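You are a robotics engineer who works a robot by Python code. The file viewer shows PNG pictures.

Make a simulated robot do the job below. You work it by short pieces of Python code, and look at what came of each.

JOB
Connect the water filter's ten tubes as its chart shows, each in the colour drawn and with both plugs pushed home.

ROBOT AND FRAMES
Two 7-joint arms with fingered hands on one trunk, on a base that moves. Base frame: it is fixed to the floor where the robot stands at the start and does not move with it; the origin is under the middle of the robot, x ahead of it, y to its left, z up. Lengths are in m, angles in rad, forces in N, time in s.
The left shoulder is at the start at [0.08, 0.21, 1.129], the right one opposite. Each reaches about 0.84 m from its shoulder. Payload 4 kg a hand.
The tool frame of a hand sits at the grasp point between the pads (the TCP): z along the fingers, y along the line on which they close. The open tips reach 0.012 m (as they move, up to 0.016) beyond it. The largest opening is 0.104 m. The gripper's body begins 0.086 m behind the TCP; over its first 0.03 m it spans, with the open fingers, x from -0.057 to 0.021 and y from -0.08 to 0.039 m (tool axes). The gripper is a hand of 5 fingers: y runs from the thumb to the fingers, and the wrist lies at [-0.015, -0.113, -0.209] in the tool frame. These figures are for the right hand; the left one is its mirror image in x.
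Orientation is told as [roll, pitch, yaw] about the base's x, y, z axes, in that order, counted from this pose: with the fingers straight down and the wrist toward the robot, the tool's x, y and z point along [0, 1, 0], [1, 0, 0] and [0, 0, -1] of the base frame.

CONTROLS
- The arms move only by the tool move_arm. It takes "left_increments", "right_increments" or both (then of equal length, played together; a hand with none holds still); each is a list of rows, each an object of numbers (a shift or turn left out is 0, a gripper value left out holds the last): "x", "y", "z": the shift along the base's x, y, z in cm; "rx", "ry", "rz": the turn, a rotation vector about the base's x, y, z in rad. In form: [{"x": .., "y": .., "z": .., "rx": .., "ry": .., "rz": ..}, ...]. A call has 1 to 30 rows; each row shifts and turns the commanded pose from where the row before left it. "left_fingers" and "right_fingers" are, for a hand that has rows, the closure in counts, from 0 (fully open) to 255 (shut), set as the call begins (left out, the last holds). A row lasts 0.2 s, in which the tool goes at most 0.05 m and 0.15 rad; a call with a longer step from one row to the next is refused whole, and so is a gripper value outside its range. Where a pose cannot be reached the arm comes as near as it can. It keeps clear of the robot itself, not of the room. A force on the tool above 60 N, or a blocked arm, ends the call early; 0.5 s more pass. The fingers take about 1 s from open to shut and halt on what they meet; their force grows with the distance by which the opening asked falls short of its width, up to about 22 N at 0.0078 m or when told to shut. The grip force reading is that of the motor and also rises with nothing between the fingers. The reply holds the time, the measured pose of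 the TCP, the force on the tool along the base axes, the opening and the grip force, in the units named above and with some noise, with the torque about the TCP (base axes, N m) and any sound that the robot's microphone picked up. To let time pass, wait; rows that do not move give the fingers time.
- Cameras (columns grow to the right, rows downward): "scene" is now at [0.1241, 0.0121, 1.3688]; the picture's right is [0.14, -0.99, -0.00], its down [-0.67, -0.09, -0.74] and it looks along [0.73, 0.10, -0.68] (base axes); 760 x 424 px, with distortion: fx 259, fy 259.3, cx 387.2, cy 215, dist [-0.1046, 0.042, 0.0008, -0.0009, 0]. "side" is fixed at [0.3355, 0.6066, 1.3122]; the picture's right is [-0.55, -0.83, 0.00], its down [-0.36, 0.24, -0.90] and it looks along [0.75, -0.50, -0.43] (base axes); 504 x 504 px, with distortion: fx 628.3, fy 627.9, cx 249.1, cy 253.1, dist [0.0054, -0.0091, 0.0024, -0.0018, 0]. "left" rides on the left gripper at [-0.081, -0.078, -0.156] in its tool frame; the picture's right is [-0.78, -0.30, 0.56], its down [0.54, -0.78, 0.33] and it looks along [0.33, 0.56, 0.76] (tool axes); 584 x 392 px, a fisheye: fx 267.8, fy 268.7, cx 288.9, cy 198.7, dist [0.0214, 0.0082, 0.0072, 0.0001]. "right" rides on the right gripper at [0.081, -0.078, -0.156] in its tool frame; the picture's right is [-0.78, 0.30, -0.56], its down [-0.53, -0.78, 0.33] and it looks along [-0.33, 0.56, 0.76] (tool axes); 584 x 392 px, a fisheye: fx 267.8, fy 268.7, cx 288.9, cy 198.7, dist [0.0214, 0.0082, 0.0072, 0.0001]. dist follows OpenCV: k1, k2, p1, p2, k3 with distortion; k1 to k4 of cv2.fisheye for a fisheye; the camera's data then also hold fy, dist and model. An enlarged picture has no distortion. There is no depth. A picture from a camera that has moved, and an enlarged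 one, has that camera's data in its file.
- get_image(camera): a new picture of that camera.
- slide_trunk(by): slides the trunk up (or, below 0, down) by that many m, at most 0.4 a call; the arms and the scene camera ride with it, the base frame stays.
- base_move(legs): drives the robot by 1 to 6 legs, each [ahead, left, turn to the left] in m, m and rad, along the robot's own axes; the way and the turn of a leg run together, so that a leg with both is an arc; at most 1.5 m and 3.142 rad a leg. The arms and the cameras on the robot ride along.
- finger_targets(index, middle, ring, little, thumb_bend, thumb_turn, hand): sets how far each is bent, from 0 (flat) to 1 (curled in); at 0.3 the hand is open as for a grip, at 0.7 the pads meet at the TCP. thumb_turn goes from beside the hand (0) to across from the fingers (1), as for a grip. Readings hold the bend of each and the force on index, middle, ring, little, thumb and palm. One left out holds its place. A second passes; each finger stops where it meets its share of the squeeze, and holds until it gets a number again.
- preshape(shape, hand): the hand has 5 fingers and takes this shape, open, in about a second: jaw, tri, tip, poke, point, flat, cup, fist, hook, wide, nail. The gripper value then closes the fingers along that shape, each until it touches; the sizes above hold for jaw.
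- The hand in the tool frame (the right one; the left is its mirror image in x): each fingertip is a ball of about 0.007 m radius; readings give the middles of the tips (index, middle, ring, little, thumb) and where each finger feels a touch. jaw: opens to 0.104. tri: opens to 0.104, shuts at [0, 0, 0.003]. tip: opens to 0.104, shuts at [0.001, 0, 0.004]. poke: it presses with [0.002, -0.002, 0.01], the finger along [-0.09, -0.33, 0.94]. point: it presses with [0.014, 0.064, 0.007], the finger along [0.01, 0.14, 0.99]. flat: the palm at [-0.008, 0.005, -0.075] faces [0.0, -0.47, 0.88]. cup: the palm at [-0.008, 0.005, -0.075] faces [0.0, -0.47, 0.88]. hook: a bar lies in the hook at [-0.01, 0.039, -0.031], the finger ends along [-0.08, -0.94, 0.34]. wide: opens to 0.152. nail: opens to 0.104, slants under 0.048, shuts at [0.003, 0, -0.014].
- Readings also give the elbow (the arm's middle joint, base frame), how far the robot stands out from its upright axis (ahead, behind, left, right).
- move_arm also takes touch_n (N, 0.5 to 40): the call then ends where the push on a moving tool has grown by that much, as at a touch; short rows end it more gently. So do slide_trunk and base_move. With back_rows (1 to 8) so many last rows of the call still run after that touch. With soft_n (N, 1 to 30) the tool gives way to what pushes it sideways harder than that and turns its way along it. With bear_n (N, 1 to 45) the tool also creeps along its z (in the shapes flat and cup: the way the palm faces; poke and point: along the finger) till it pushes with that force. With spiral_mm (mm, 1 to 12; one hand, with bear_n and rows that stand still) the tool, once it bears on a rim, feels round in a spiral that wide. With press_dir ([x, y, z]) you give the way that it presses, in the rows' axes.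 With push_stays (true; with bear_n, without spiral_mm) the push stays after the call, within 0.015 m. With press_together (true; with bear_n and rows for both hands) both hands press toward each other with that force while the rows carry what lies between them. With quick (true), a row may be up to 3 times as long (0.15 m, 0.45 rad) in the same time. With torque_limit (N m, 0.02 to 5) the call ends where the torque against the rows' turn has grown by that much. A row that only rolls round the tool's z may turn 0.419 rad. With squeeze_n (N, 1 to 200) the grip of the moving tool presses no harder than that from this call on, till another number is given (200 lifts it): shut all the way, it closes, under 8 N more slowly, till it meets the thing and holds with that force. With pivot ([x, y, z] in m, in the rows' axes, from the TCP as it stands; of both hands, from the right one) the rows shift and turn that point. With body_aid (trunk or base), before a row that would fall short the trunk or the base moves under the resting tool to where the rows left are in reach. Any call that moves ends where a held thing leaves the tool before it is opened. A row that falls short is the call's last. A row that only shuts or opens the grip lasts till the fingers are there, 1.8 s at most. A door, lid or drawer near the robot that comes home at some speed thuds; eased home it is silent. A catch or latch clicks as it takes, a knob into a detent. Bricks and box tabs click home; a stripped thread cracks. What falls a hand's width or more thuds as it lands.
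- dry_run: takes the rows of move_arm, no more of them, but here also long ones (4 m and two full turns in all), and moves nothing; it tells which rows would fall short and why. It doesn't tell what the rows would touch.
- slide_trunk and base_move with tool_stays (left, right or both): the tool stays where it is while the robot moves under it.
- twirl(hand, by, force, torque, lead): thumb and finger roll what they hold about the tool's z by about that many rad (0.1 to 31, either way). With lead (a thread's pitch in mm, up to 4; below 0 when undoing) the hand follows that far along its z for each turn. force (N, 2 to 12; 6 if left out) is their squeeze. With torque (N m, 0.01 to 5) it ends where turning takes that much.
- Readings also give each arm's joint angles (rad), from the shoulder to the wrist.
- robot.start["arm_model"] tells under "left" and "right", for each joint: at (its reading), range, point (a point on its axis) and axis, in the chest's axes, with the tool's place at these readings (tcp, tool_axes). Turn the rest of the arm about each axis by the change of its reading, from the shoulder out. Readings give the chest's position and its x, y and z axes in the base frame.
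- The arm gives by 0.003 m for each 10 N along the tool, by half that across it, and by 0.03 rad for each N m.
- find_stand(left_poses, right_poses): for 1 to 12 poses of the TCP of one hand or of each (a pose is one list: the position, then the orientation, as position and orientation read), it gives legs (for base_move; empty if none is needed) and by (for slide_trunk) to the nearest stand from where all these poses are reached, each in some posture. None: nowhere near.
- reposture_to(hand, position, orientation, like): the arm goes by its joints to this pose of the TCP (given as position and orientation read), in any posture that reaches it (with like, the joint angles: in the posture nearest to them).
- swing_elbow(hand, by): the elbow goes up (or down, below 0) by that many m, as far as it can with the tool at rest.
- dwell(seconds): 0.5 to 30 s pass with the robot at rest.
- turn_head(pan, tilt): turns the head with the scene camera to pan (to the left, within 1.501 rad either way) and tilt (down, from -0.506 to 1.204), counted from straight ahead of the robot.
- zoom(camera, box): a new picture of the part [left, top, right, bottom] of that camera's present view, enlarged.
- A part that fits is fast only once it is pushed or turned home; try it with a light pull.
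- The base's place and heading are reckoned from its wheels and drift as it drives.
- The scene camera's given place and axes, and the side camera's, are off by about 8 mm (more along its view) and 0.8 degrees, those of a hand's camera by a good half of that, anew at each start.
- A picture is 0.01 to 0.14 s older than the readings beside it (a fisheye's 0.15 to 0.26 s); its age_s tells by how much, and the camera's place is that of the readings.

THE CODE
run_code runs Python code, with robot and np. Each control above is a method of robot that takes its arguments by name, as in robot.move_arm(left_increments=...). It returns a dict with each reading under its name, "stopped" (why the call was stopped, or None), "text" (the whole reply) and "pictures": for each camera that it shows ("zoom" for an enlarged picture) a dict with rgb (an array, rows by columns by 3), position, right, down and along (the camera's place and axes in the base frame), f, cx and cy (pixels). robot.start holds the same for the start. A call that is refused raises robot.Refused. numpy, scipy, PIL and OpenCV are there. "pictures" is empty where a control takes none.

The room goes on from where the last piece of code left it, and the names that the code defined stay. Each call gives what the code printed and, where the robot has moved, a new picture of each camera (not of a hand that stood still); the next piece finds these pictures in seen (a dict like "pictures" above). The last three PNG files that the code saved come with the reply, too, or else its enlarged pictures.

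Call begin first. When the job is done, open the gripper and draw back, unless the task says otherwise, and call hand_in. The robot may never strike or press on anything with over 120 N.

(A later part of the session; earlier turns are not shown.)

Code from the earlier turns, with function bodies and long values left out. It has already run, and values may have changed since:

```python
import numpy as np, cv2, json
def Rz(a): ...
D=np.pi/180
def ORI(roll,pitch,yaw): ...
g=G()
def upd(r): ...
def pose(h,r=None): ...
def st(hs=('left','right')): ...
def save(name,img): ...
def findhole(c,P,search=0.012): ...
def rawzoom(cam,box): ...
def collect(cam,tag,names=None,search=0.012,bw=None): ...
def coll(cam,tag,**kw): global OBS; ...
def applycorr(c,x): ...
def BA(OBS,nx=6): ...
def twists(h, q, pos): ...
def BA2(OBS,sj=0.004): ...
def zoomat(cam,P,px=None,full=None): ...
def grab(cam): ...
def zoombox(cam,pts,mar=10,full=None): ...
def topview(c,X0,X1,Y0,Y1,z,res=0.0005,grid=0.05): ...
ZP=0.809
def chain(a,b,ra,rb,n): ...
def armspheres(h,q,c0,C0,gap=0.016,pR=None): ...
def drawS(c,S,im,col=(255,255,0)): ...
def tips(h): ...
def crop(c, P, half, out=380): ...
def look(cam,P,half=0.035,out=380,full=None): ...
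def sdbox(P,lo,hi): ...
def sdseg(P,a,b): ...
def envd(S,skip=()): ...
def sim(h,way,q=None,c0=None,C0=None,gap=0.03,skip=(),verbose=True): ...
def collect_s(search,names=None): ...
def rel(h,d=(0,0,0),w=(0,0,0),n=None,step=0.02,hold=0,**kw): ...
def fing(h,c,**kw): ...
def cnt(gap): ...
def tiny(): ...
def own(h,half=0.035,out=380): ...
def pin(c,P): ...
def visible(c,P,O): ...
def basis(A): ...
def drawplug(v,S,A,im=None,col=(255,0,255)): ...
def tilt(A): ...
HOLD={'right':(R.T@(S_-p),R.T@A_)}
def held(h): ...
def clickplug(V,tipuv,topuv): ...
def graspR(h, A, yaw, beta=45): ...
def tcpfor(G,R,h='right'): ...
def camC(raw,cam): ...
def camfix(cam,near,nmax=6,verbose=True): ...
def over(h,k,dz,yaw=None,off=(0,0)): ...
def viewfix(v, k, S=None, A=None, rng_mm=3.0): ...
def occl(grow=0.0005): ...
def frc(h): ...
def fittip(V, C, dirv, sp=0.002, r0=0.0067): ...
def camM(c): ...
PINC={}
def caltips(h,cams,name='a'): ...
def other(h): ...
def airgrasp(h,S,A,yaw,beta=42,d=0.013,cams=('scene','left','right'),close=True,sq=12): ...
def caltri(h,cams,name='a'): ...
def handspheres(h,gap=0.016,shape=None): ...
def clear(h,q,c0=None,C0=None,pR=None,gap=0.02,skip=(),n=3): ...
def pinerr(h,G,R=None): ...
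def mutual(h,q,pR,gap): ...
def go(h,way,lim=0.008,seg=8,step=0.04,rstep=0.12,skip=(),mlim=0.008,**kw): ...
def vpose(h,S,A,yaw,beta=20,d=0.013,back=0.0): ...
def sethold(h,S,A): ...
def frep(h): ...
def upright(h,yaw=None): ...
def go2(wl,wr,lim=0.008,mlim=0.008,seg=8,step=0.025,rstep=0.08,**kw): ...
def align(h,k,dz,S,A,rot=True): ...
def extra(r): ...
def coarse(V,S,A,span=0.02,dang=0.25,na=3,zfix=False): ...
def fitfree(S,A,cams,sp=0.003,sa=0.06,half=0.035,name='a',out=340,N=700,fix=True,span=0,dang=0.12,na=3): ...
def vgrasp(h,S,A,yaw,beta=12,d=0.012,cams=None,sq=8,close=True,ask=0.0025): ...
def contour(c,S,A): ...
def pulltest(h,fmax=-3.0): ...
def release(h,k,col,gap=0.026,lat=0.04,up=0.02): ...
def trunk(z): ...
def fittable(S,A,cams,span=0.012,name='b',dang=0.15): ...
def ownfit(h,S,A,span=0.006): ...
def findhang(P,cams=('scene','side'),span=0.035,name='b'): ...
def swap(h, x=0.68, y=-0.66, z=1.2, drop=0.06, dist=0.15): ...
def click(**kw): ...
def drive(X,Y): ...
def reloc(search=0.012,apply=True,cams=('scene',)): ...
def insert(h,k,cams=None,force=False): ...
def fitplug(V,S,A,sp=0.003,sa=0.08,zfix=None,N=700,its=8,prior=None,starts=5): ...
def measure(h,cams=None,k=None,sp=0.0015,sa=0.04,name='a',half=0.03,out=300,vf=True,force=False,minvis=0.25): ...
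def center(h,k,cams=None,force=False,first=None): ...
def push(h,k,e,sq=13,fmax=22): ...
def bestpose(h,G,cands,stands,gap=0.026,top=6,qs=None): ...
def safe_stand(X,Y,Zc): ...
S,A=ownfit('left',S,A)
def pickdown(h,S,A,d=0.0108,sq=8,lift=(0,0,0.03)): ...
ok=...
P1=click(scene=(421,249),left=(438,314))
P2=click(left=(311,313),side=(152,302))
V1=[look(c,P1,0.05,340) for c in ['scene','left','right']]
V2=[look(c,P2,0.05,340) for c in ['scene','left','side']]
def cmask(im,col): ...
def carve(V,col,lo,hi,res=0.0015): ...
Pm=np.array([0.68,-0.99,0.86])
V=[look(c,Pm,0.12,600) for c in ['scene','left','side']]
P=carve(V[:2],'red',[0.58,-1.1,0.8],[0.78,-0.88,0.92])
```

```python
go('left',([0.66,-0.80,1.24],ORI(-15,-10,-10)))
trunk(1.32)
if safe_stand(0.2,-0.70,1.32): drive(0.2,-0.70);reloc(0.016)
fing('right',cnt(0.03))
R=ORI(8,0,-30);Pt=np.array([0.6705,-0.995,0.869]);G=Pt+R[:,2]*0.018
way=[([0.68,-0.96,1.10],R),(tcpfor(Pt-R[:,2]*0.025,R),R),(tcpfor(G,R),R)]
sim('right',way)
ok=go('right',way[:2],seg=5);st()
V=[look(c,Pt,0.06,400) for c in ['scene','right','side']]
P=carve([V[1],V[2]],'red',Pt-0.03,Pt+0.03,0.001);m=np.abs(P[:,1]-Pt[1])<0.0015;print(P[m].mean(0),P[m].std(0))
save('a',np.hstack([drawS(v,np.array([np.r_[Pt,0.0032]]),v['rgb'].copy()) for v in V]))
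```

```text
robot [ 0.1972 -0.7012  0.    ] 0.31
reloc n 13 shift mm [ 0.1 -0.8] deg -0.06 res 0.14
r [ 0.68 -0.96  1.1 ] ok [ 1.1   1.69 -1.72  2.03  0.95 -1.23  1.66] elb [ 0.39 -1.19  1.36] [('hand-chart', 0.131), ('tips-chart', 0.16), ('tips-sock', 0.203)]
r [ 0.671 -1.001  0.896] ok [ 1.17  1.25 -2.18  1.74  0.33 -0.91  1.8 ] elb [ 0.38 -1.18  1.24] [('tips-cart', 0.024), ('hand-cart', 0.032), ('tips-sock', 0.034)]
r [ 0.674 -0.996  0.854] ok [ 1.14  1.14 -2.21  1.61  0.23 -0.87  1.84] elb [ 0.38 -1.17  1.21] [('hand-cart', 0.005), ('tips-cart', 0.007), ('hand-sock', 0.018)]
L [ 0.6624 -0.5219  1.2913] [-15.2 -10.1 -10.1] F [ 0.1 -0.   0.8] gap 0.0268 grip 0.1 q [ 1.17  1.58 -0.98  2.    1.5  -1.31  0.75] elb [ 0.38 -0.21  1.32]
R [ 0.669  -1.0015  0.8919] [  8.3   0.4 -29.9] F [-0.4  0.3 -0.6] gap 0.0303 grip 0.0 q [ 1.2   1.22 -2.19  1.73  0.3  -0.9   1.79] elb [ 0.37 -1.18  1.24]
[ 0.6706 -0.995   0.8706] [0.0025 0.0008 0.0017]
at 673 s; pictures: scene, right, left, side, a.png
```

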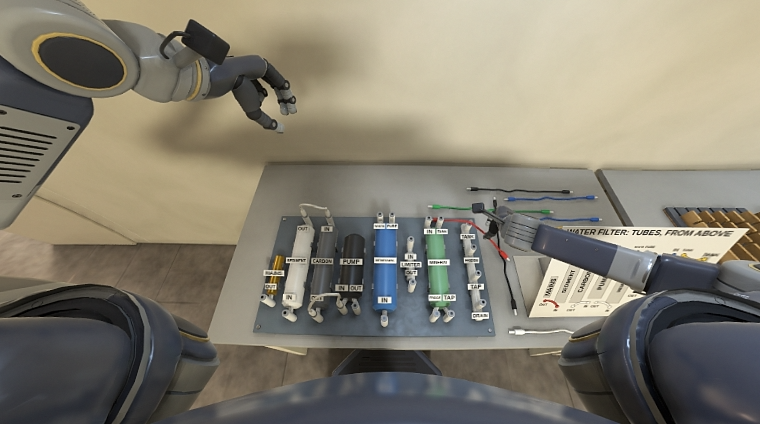

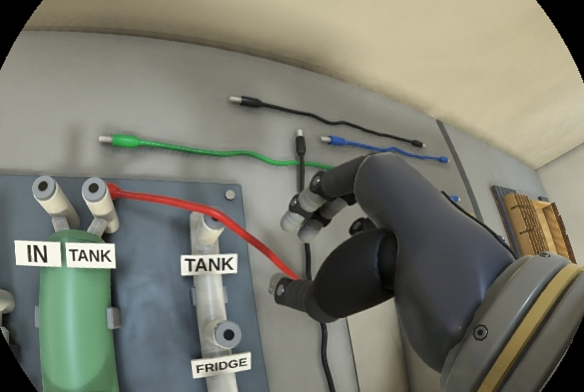

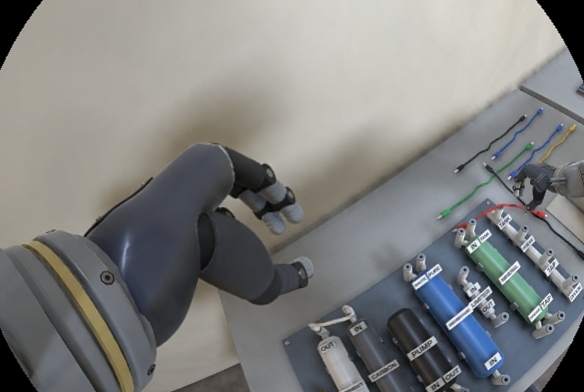

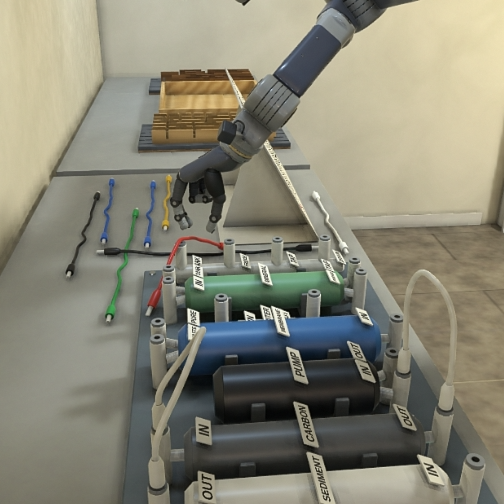

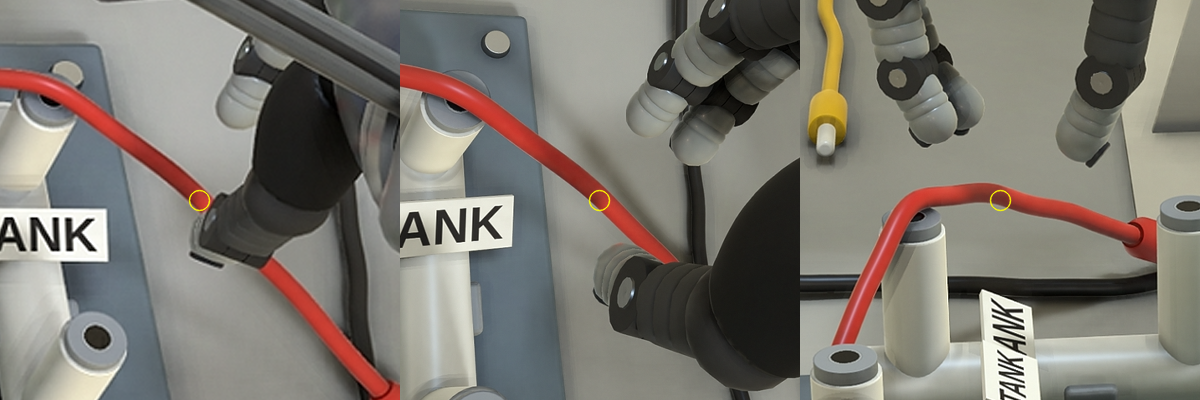

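```python
ok=go('right',(tcpfor(G,R),R),step=0.01,lim=0.0,touch_n=3)
r=fing('right',cnt(0.001),squeeze_n=6);frep('right')
v1=own('right',0.04,340)
r=rel('right',[0.004,0,0.08],n=8,touch_n=3);frep('right')
v2=own('right',0.04,340)
if not r['stopped']:
    ok=go('right',([0.69,-0.97,1.15],ORI(0,0,-15)),step=0.02,touch_n=3);frep('right')
save('a',np.hstack([v1['rgb'],v2['rgb'],own('right',0.04,340)['rgb']]))
```

```text
gap 0.0 grip 6.4 [0.0, 0.1, 0.0] [[0.0072, 0.0017, 0.0047], [-0.0087, 0.0043, 0.0027], [-0.0003, -0.0059, 0.0017]] [0.7, 0.71, 0.96, 0.97, 0.71, 1.0]
  gap 0.0 grip 6.1 [0.0, 0.1, 0.1] [[0.0077, 0.001, 0.0044], [-0.0091, 0.0027, 0.0026], [0.0002, -0.0051, 0.0028]] [0.7, 0.71, 1.0, 1.0, 0.7, 1.0]
  gap 0.0 grip 6.0 [0.1, 0.0, 0.0] [[0.0077, 0.001, 0.0044], [-0.0091, 0.0027, 0.0026], [0.0002, -0.0051, 0.0028]] [0.7, 0.71, 1.0, 1.0, 0.7, 1.0]
at 693 s; pictures: scene, right, side, a.png
```

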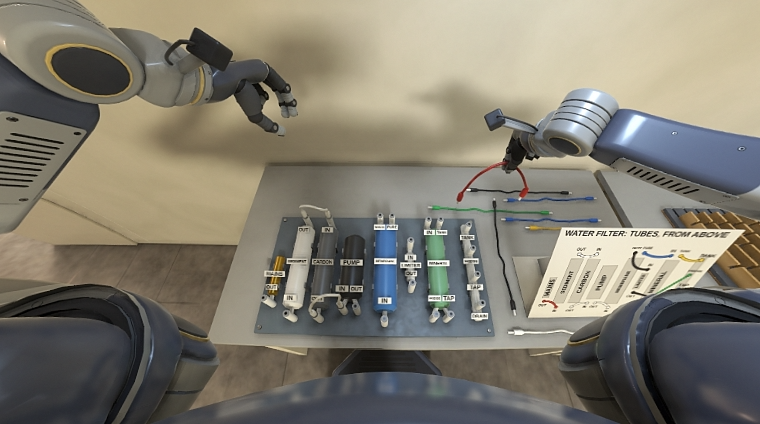

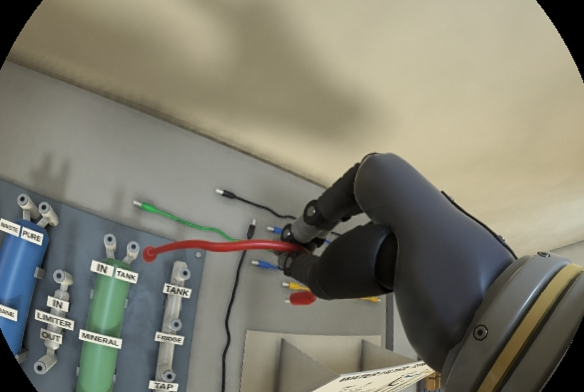

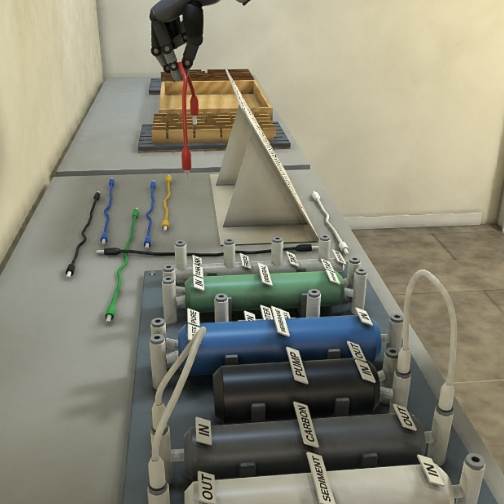

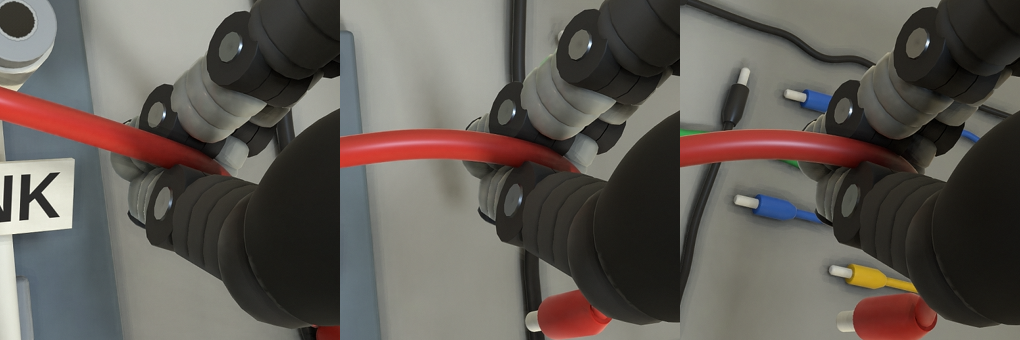

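```python
P0=click(scene=(460,198),side=(186,167))-pose('right')[0];print(P0)
go('right',([0.66,-0.77,1.24],ORI(0,0,-5)),step=0.02);r=upd(robot.dwell(seconds=2.5))
S,A=findhang(pose('right')[0]+Rz(10*D)@P0,cams=('scene','side','right'),span=0.02)
if sorted(g.sc)[-2]>15:
    go('left',([0.64,-0.50,1.16],ORI(-15,0,-20)))
    ok=vgrasp('left',S,A,-20,d=0.014,cams=['scene','left','side'])
```

```text
click [ 0.6845 -0.8843  1.0341] [0.0013, 0.0013]
[-0.0059  0.0849 -0.1132]
free [ 0.6378 -0.6888  1.123 ] moved [-1.4  1.1 -6.7] axis [ 0.001 -0.001 -1.   ] [45.6, 46.0, 11.7] t 700.1
free [ 0.6379 -0.6895  1.1226] moved [ 0.1 -0.7 -0.4] axis [-0.001  0.007 -1.   ] [45.3, 20.9, 37.8] t 703.8
free [ 0.6379 -0.6893  1.1225] moved [ 0.1  0.2 -0.1] axis [-0.001  0.014 -1.   ] [25.9, 24.2, 42.9] t 706.1
  G-pinch in tool mm [ 0.9 -0.9  0.9]
  gap 0.0055 grip 8.2 [4.4, 4.5, 6.8] [[-0.0087, 0.0095, 0.004], [0.0083, 0.007, 0.0043], [-0.0012, -0.0121, 0.0034]] [0.69, 0.7, 0.99, 1.0, 0.66, 1.0]
  gap 0.0052 grip 7.7 [4.4, 4.5, 6.7] [[-0.0087, 0.0095, 0.004], [0.0083, 0.007, 0.0043], [-0.0012, -0.0121, 0.0034]] [0.68, 0.7, 1.0, 1.0, 0.66, 1.0]
left tilt [-5.9 -3. ] inhand [ 0.2 -3.8 18.8] [ 0.12 -0.07  0.99] {'scene': 31.1, 'left': 18.7, 'right': 1.5, 'side': 27.3} [ 0.635  -0.6917  1.1069]
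at 710 s; pictures: scene, right, left, side, b.png, a.png
```

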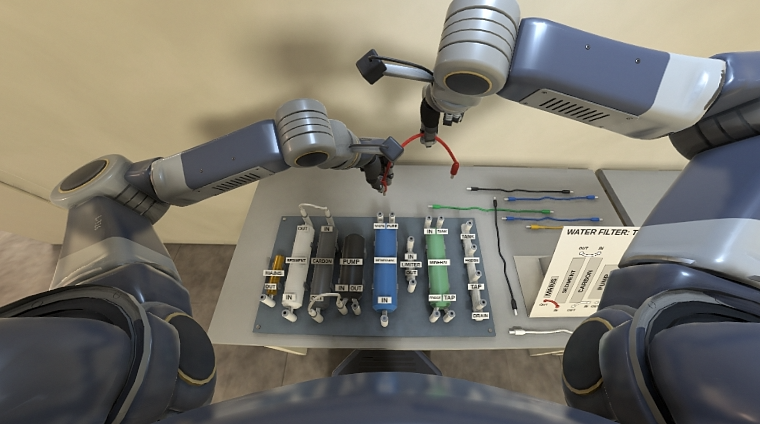

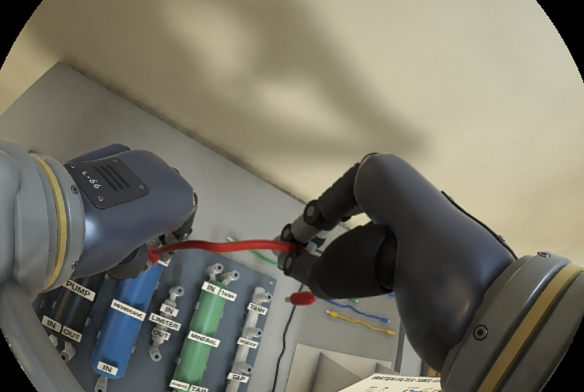

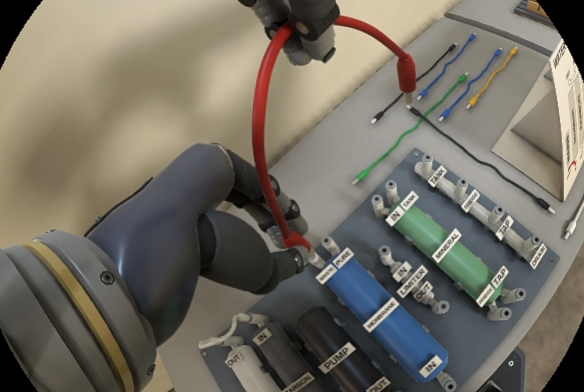

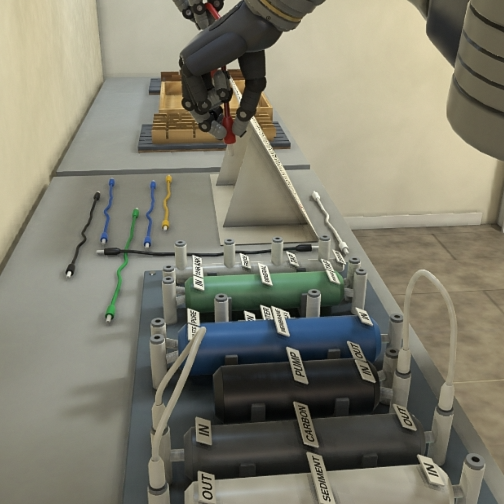

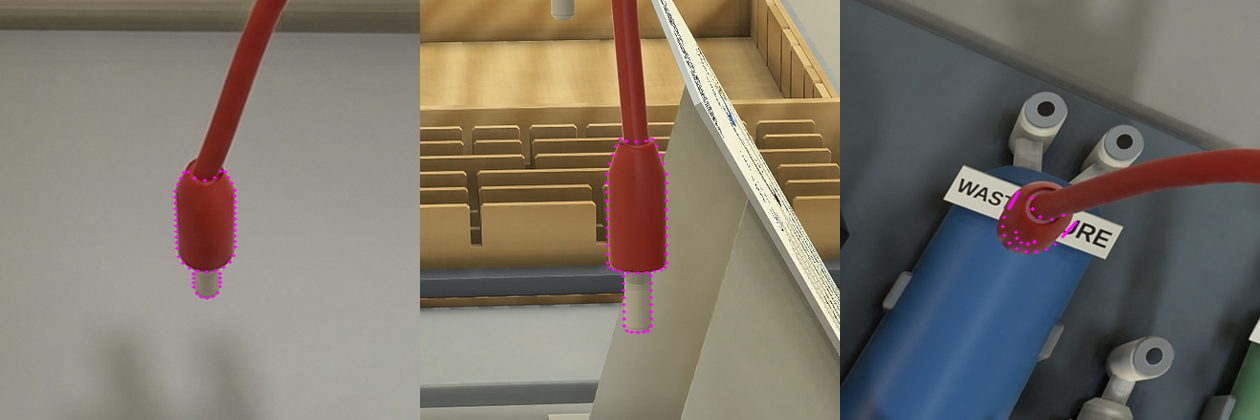

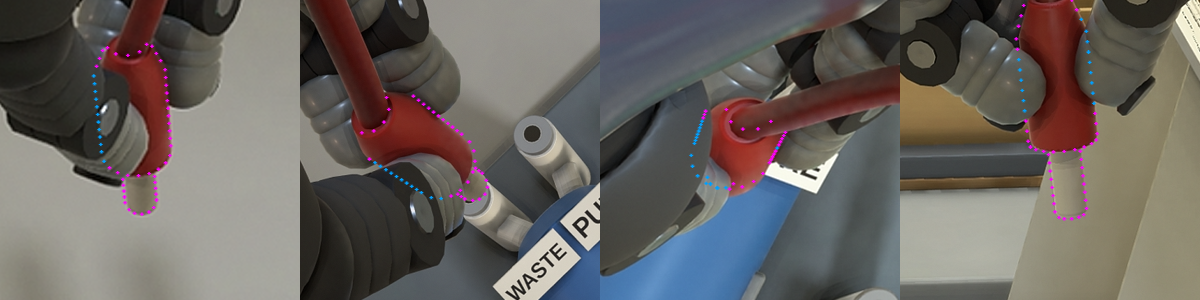

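```python
def findlow(col,P,half=0.09,cams=('scene','side')):
    V=[look(c,P,half*1.15,500) for c in cams];Q=carve(V,col,P-half,P+half,0.002)
    Q=Q[Q[:,2]>0.93]
    # thick part = plug body
    from scipy.spatial import cKDTree
    n=np.array([len(x) for x in cKDTree(Q).query_ball_point(Q,0.008)]);B=Q[n>0.75*n.max()];B=B[np.linalg.norm(B-B[B[:,2].argmin()],axis=1)<0.025]
    c=B.mean(0);print('plug body near',c,len(Q));return c+[0,0,-0.012]
fing('right',cnt(0.034))
rel('right',[0,-0.02,0.04],n=3)
go2(([0.66,-0.62,1.22],ORI(-12,0,-10)),([0.66,-0.86,1.24],ORI(25,0,10)));r=upd(robot.dwell(seconds=3));frep('left')
P=findlow('red',pose('left')[0]+[0,-0.09,-0.15])
S,A=findhang(P,cams=('scene','side','right'),span=0.012)
if sorted(g.sc)[-2]>15: ok=vgrasp('right',S,A,15,d=0.014,cams=['scene','right','side']);frep('left')
```

```text
gap 0.005 grip 7.4 [4.2, 4.5, 6.5] [[-0.0087, 0.0095, 0.004], [0.0083, 0.007, 0.0043], [-0.0012, -0.0121, 0.0034]] [0.68, 0.7, 1.0, 1.0, 0.66, 1.0]
plug body near [ 0.6429 -0.6495  0.9896] 835
free [ 0.6433 -0.649   0.9683] moved [ 0.4  0.5 -9.2] axis [-0.008  0.001 -1.   ] [37.8, 47.1, 12.2] t 719.0
free [ 0.6433 -0.6485  0.9679] moved [ 0.   0.5 -0.4] axis [-0.006 -0.005 -1.   ] [38.9, 32.8, 50.0] t 721.2
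free [ 0.6416 -0.6416  0.9672] moved [-1.8  7.  -0.7] axis [-0.001 -0.023 -1.   ] [26.5, 29.6, 51.6] t 723.1
  G-pinch in tool mm [ 6.2 -1.1  1.5]
free [ 0.6398 -0.6347  0.9672] moved [-1.8  6.9  0.1] axis [ 0.006 -0.01  -1.   ] [31.5, 19.6, 56.1] t 724.3
  G-pinch in tool mm [ 7.8 -0.6  1.1]
free [ 0.639  -0.6249  0.9672] moved [-0.8  9.8 -0. ] axis [-0.015 -0.003 -1.   ] [27.5, 29.2, 56.8] t 725.3
  G-pinch in tool mm [8.7 2.6 2.9]
  gap 0.0045 grip 5.6 [2.9, 2.6, 5.2] [[0.0094, 0.0081, 0.0046], [-0.0095, 0.0072, 0.0034], [-0.0001, -0.012, 0.004]] [0.69, 0.7, 0.98, 0.99, 0.66, 1.0]
  gap 0.0052 grip 5.7 [3.1, 2.5, 4.4] [[0.0094, 0.0081, 0.0046], [-0.0095, 0.0072, 0.0034], [-0.0006, -0.0137, 0.0029]] [0.69, 0.7, 1.0, 1.0, 0.66, 1.0]
right tilt [-4.6  3.5] inhand [-0.5 -3.5 18.5] [-0.12 -0.06  0.99] {'scene': 17.8, 'right': 24.8, 'left': 2.1, 'side': 46.6} [ 0.6375 -0.6236  0.9501] 
  gap 0.005 grip 7.3 [4.4, 4.5, 6.5] [[-0.0087, 0.0095, 0.004], [0.0083, 0.007, 0.0043], [-0.0012, -0.0121, 0.0034]] [0.68, 0.7, 1.0, 1.0, 0.66, 1.0]
at 731 s; pictures: scene, right, left, side, b.png, a.png
```

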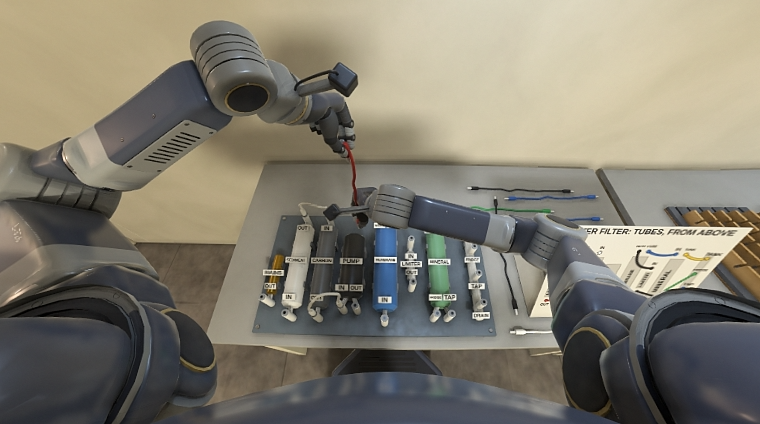

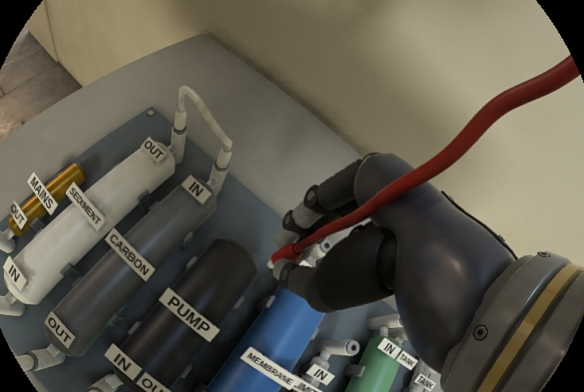

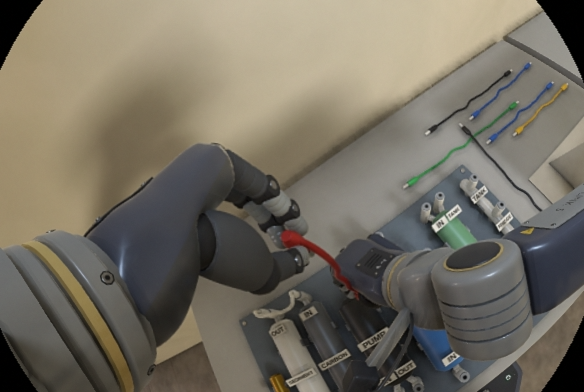

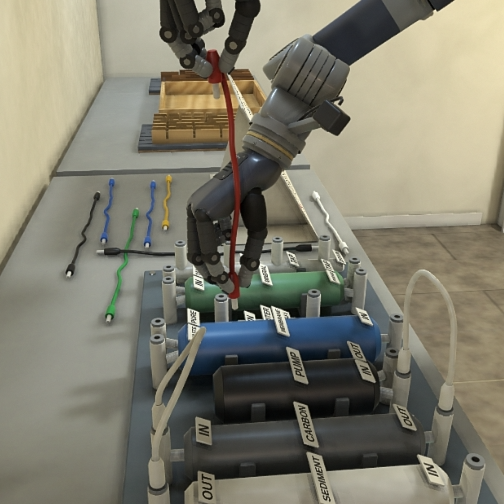

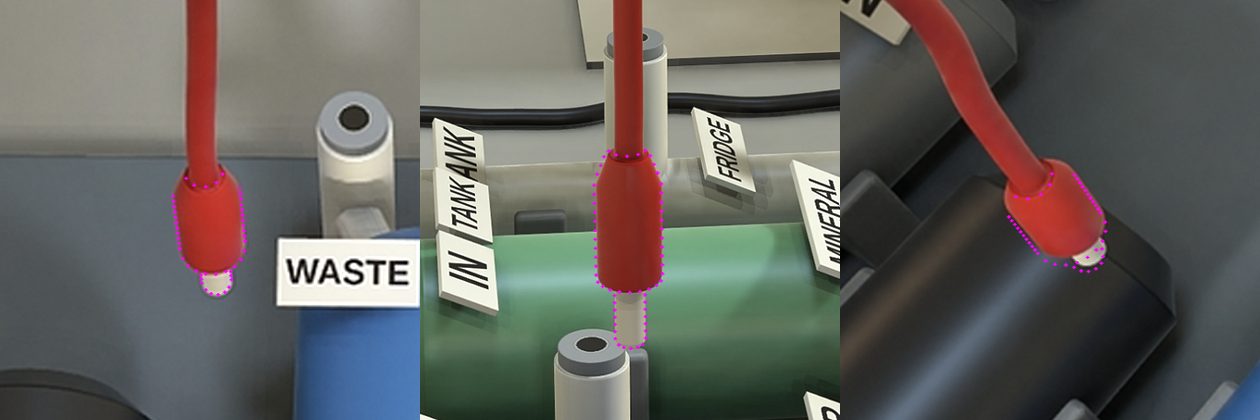

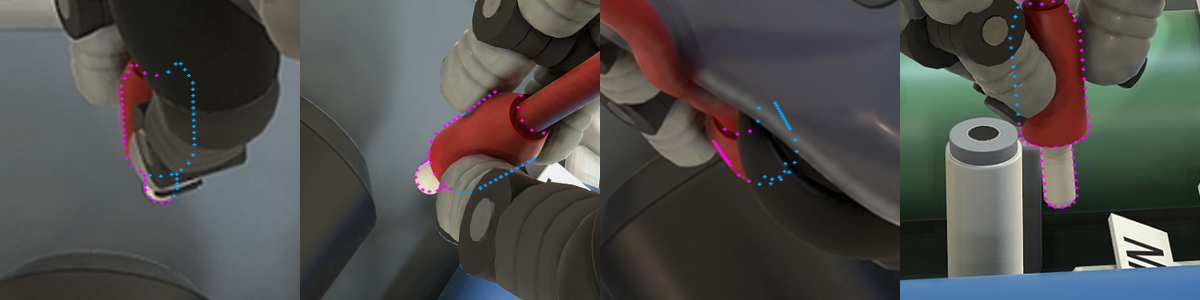

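```python
import inspect
print(st())
```

```text
L [ 0.6594 -0.6174  1.2195] [-12.    0.1  -9.8] F [-0.3 -0.1 -1.1] gap 0.005 grip 7.3 q [ 0.76  1.55 -1.14  1.98  1.25 -1.48  1.07] elb [ 0.48 -0.27  1.31]
R [ 0.643  -0.6268  0.9842] [11.5  0.3 14.9] F [ 0.4 -0.4  0. ] gap 0.0052 grip 5.7 q [ 0.31  0.92 -1.54  1.72  0.42 -1.25  1.23] elb [ 0.5  -1.01  1.14]
None
at 731 s; pictures: none, as the robot has not moved
```

```python
print(HOLD)
S,A=measure('left',sp=0.003,sa=0.12,name='a')
print(S,A,HOLD)
v=look('side',(pose('left')[0]+pose('right')[0])/2,0.22,600); save('b',v['rgb'])
```

```text
{'right': (array([-0.0005, -0.0035,  0.0185]), array([-0.121 , -0.0552,  0.9911])), 'left': (array([ 0.0002, -0.0038,  0.0188]), array([ 0.1239, -0.0735,  0.9896]))}
left tilt [-4.9 -4.3] inhand [-0.4 -3.1 19.1] [ 0.12 -0.07  0.99] {'scene': 27.2, 'left': 15.8, 'side': 35.9} [ 0.6543 -0.6224  1.185 ] 
[ 0.6556 -0.6212  1.2009] [-0.0858 -0.0748 -0.9935] {'right': (array([-0.0005, -0.0035,  0.0185]), array([-0.121 , -0.0552,  0.9911])), 'left': (array([-0.0004, -0.0031,  0.0191]), array([ 0.1197, -0.0707,  0.9903]))}
at 731 s; pictures: a.png, b.png
```

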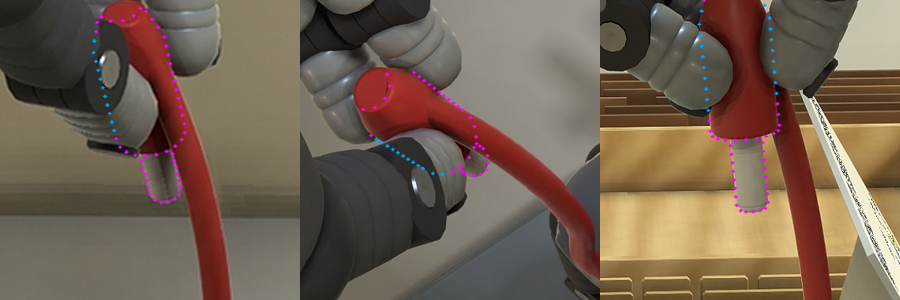

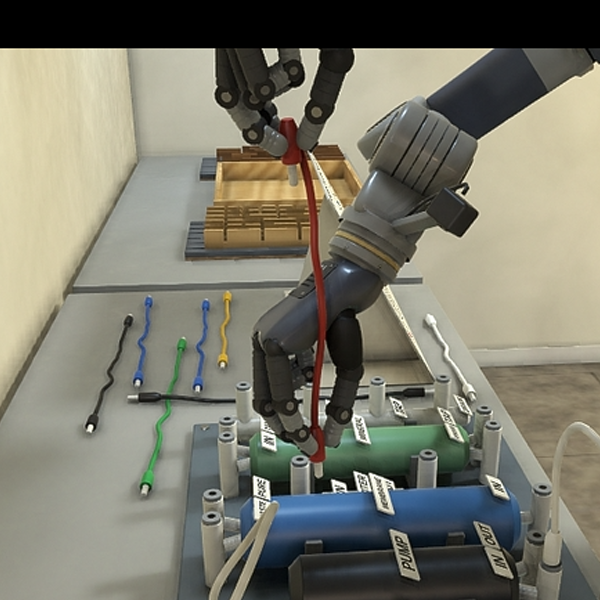

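```python
ok=go2(([0.67,-0.57,1.18],ORI(-10,0,-15)),([0.66,-0.67,1.03],ORI(10,0,20)),step=0.02)
print(ok);frep('left');frep('right')
if ok: ok=go2(([0.69,-0.56,1.12],upright('left',-25)),([0.69,-0.72,1.09],upright('right',25)),step=0.02)
frep('left');frep('right')
P=(pose('left')[0]+pose('right')[0])/2
save('b',np.hstack([look('side',P,0.16,500)['rgb'],look('scene',P,0.16,500)['rgb']]))
```

```text
True
  gap 0.005 grip 7.0 [4.4, 4.3, 6.6] [[-0.0087, 0.0095, 0.004], [0.0083, 0.007, 0.0043], [-0.0012, -0.0121, 0.0034]] [0.68, 0.7, 1.0, 1.0, 0.66, 1.0]
  gap 0.0043 grip 4.0 [3.1, 3.1, 4.9] [[0.0094, 0.0081, 0.0046], [-0.0082, 0.0067, 0.0041], [-0.0006, -0.0137, 0.0029]] [0.69, 0.7, 1.0, 1.0, 0.66, 1.0]
  gap 0.005 grip 7.6 [4.1, 4.3, 6.5] [[-0.0087, 0.0095, 0.004], [0.0083, 0.007, 0.0043], [-0.0012, -0.0121, 0.0034]] [0.68, 0.7, 1.0, 1.0, 0.66, 1.0]
  gap 0.0031 grip 2.0 [1.5, 1.6, 3.1] [[0.0087, 0.0066, 0.0043], [-0.0089, 0.0064, 0.0039], [-0.0006, -0.0137, 0.0029]] [0.69, 0.7, 0.98, 0.99, 0.67, 1.0]
at 734 s; pictures: scene, right, left, side, b.png
```

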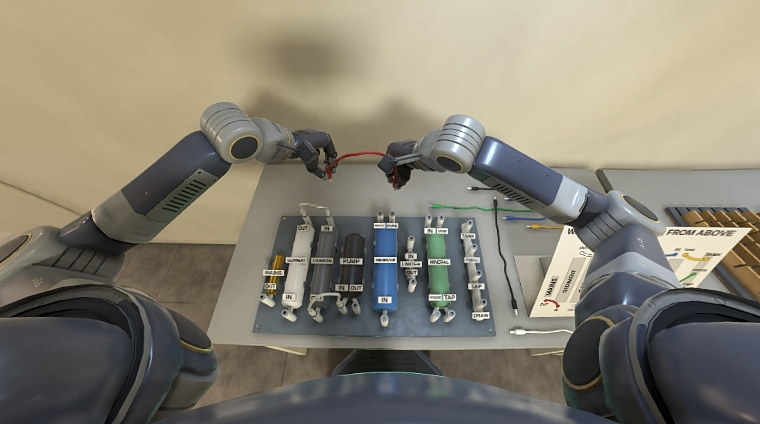

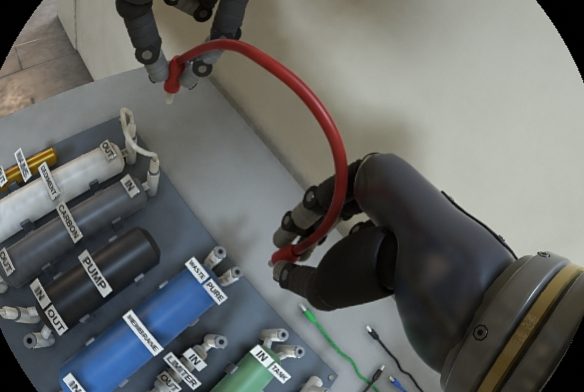

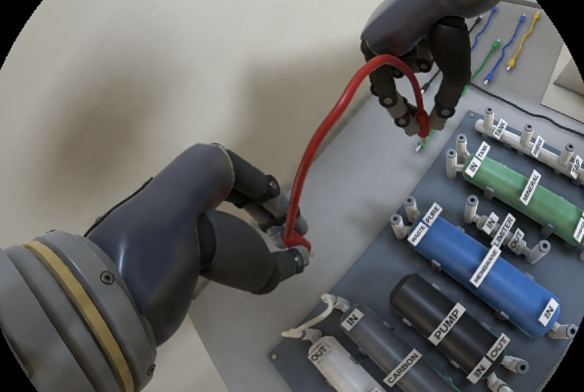

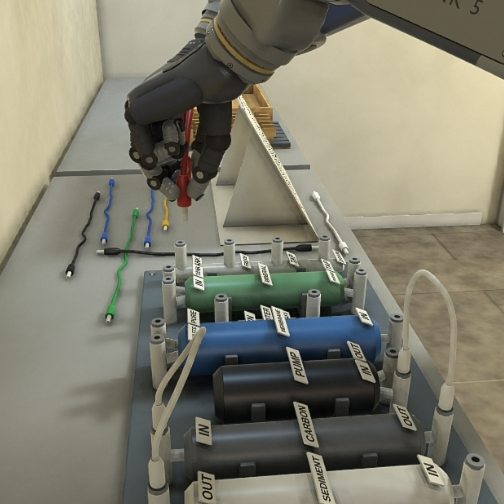

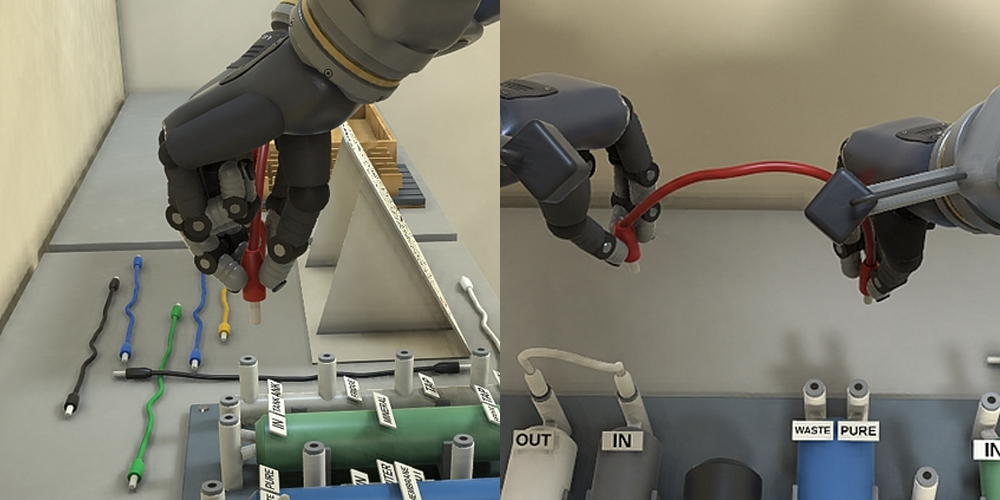

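```python
S,A=measure('right',sp=0.003,sa=0.12,name='a',force=True,cams=['scene','right','left'])
ims=[look(c,S,0.035,400)['rgb'] for c in ('scene','right','left')]
save('b',np.hstack(ims))
S,A=measure('left',sp=0.003,sa=0.12,name='c')
```

```text
right tilt [2.8 0.7] inhand [-0.7 -2.9 18.2] [-0.13 -0.    0.99] {'scene': 31.0, 'right': 9.8, 'left': 27.4} [ 0.6877 -0.7166  1.0556] 
left tilt [-0.3 -0.5] inhand [ 0.5 -3.5 16.6] [ 0.11 -0.07  0.99] {'scene': 16.7, 'left': 16.0, 'right': 25.3, 'side': 29.9} [ 0.6898 -0.5623  1.0848]
at 734 s; pictures: a.png, b.png, c.png
```

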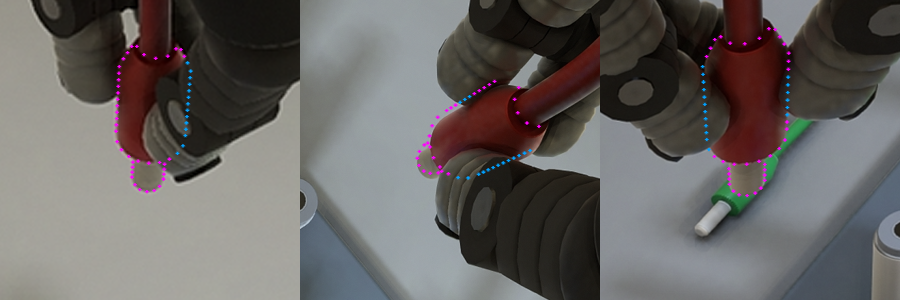

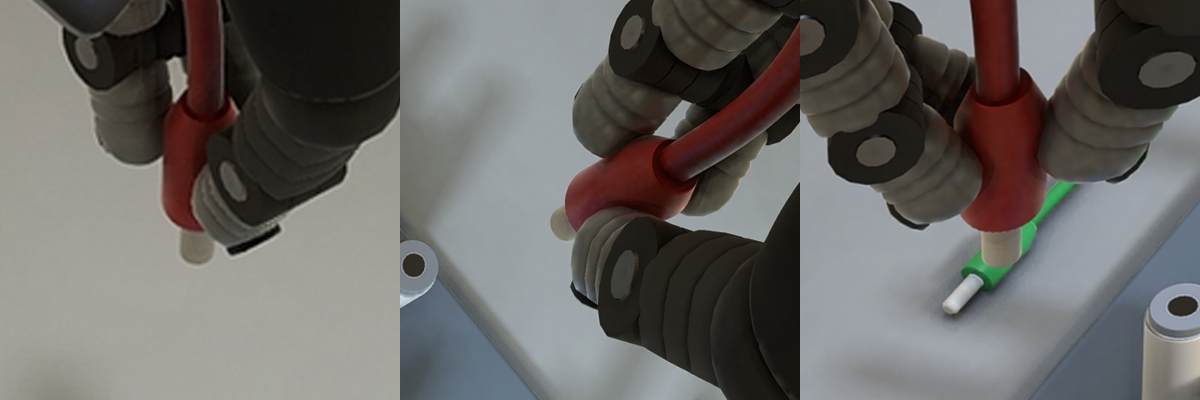

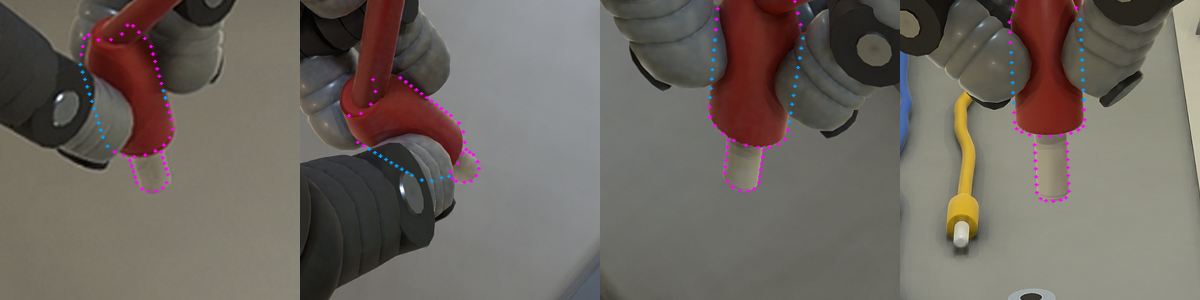

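```python
print(go2(([0.69,-0.565,1.125],upright('left',-30)),([0.69,-0.715,1.105],upright('right',30)),step=0.02))
drive(0.04,-0.45);reloc(0.016);frep('left');frep('right');st()
```

```text
True
robot [ 0.045  -0.4512  0.    ] 0.42
reloc n 14 shift mm [-0.  -1.9] deg -0.05 res 0.28
  gap 0.005 grip 7.2 [4.2, 4.3, 6.5] [[-0.0087, 0.0095, 0.004], [0.0083, 0.007, 0.0043], [-0.0012, -0.0121, 0.0034]] [0.68, 0.7, 1.0, 1.0, 0.66, 1.0]
  gap 0.0031 grip 1.9 [1.6, 1.7, 3.0] [[0.0087, 0.0066, 0.0043], [-0.0089, 0.0064, 0.0039], [-0.0006, -0.0137, 0.0029]] [0.69, 0.7, 0.97, 0.98, 0.67, 1.0]
L [ 0.5339 -0.3144  1.1264] [ -6.2  -4.6 -29.8] F [0.3 0.  0.2] gap 0.005 grip 7.2 q [ 1.    1.27 -1.35  1.91  1.21 -1.16  0.36] elb [0.26 0.01 1.23]
R [ 0.5371 -0.4659  1.1038] [ 7.2 -0.2 30.1] F [ 0.3  0.8 -0.1] gap 0.0031 grip 1.9 q [ 0.56  1.24 -1.35  1.78  1.   -1.25  0.67] elb [ 0.36 -0.83  1.22]
at 738 s; pictures: scene, right, left, side, 1823_zoom.png, 1824_zoom.png
```

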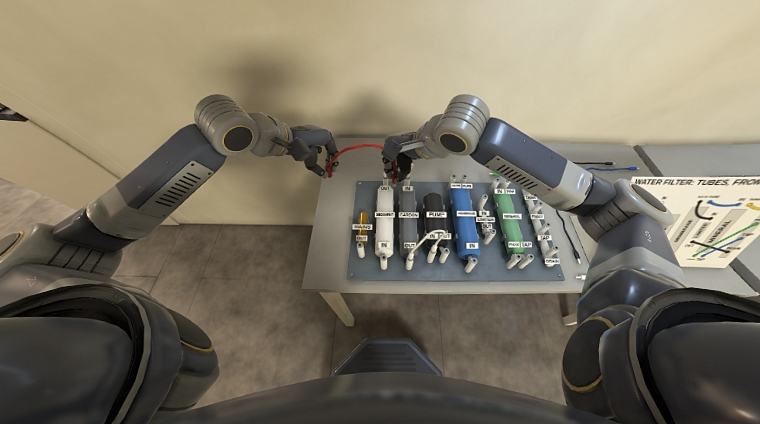

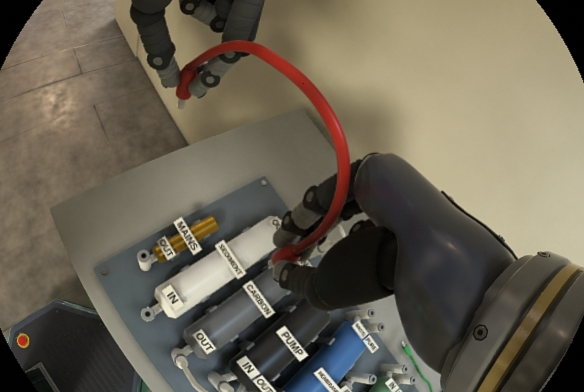

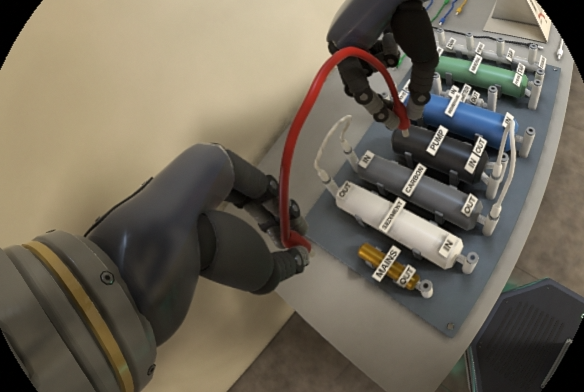

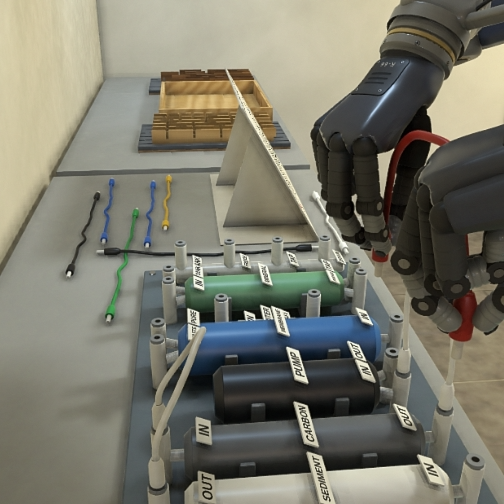

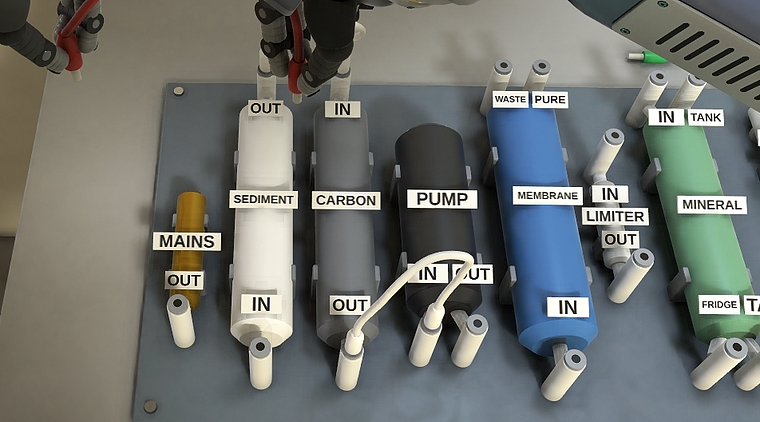

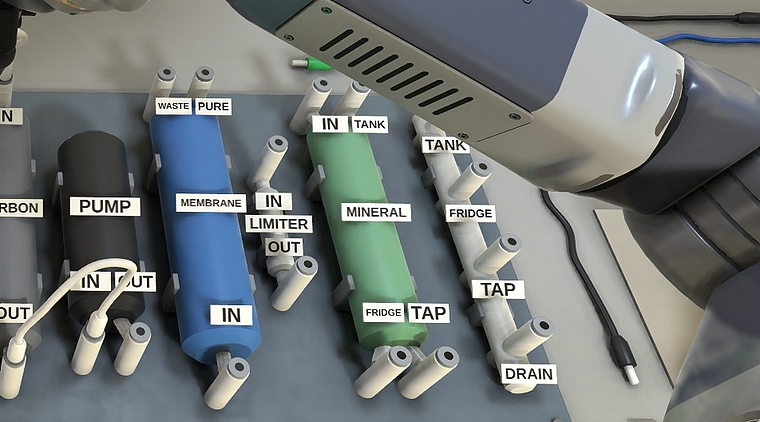

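```python
ok=go2(over('left','mainO',0.19,-30,(-0.02,0.08)),over('right','sedI',0.16,28,(0,0.01)),step=0.02)
if ok: ok=go2(over('left','mainO',0.07,-30,(-0.02,0.08)),over('right','sedI',0.03,28),step=0.02)
print(ok);frep('left');frep('right');st()
measure('right',k='sedI',sp=0.002,sa=0.06)
```

```text
True
  gap 0.005 grip 7.2 [4.2, 4.3, 6.5] [[-0.0087, 0.0095, 0.004], [0.0083, 0.007, 0.0043], [-0.0012, -0.0121, 0.0034]] [0.68, 0.7, 1.0, 1.0, 0.66, 1.0]
  gap 0.0031 grip 1.6 [1.6, 1.7, 2.9] [[0.0087, 0.0066, 0.0043], [-0.0089, 0.0064, 0.0039], [-0.0006, -0.0137, 0.0029]] [0.69, 0.7, 0.97, 0.98, 0.67, 1.0]
L [ 0.4471 -0.2905  0.9862] [ -6.1  -4.9 -29.9] F [-0.3  0.4 -0.6] gap 0.005 grip 7.2 q [ 1.5   0.93 -1.89  2.07  0.86 -0.9   0.17] elb [0.12 0.   1.15]
R [ 0.4324 -0.437   0.9474] [ 7.3 -0.1 27.8] F [ 0.4 -0.  -0.2] gap 0.0031 grip 1.6 q [ 0.66  0.9  -1.87  1.92  0.38 -1.09  1.04] elb [ 0.3  -0.82  1.14]
right tilt [-0.1  0.5] inhand [ 0.2 -2.1 17.4] [-0.12  0.    0.99] {'scene': 4.8, 'right': 14.8, 'left': 27.4, 'side': 20.8} ('tip-hole mm', array([ 0.7,  2.3, 30.6]))
at 741 s; pictures: scene, right, left, side, a.png
```

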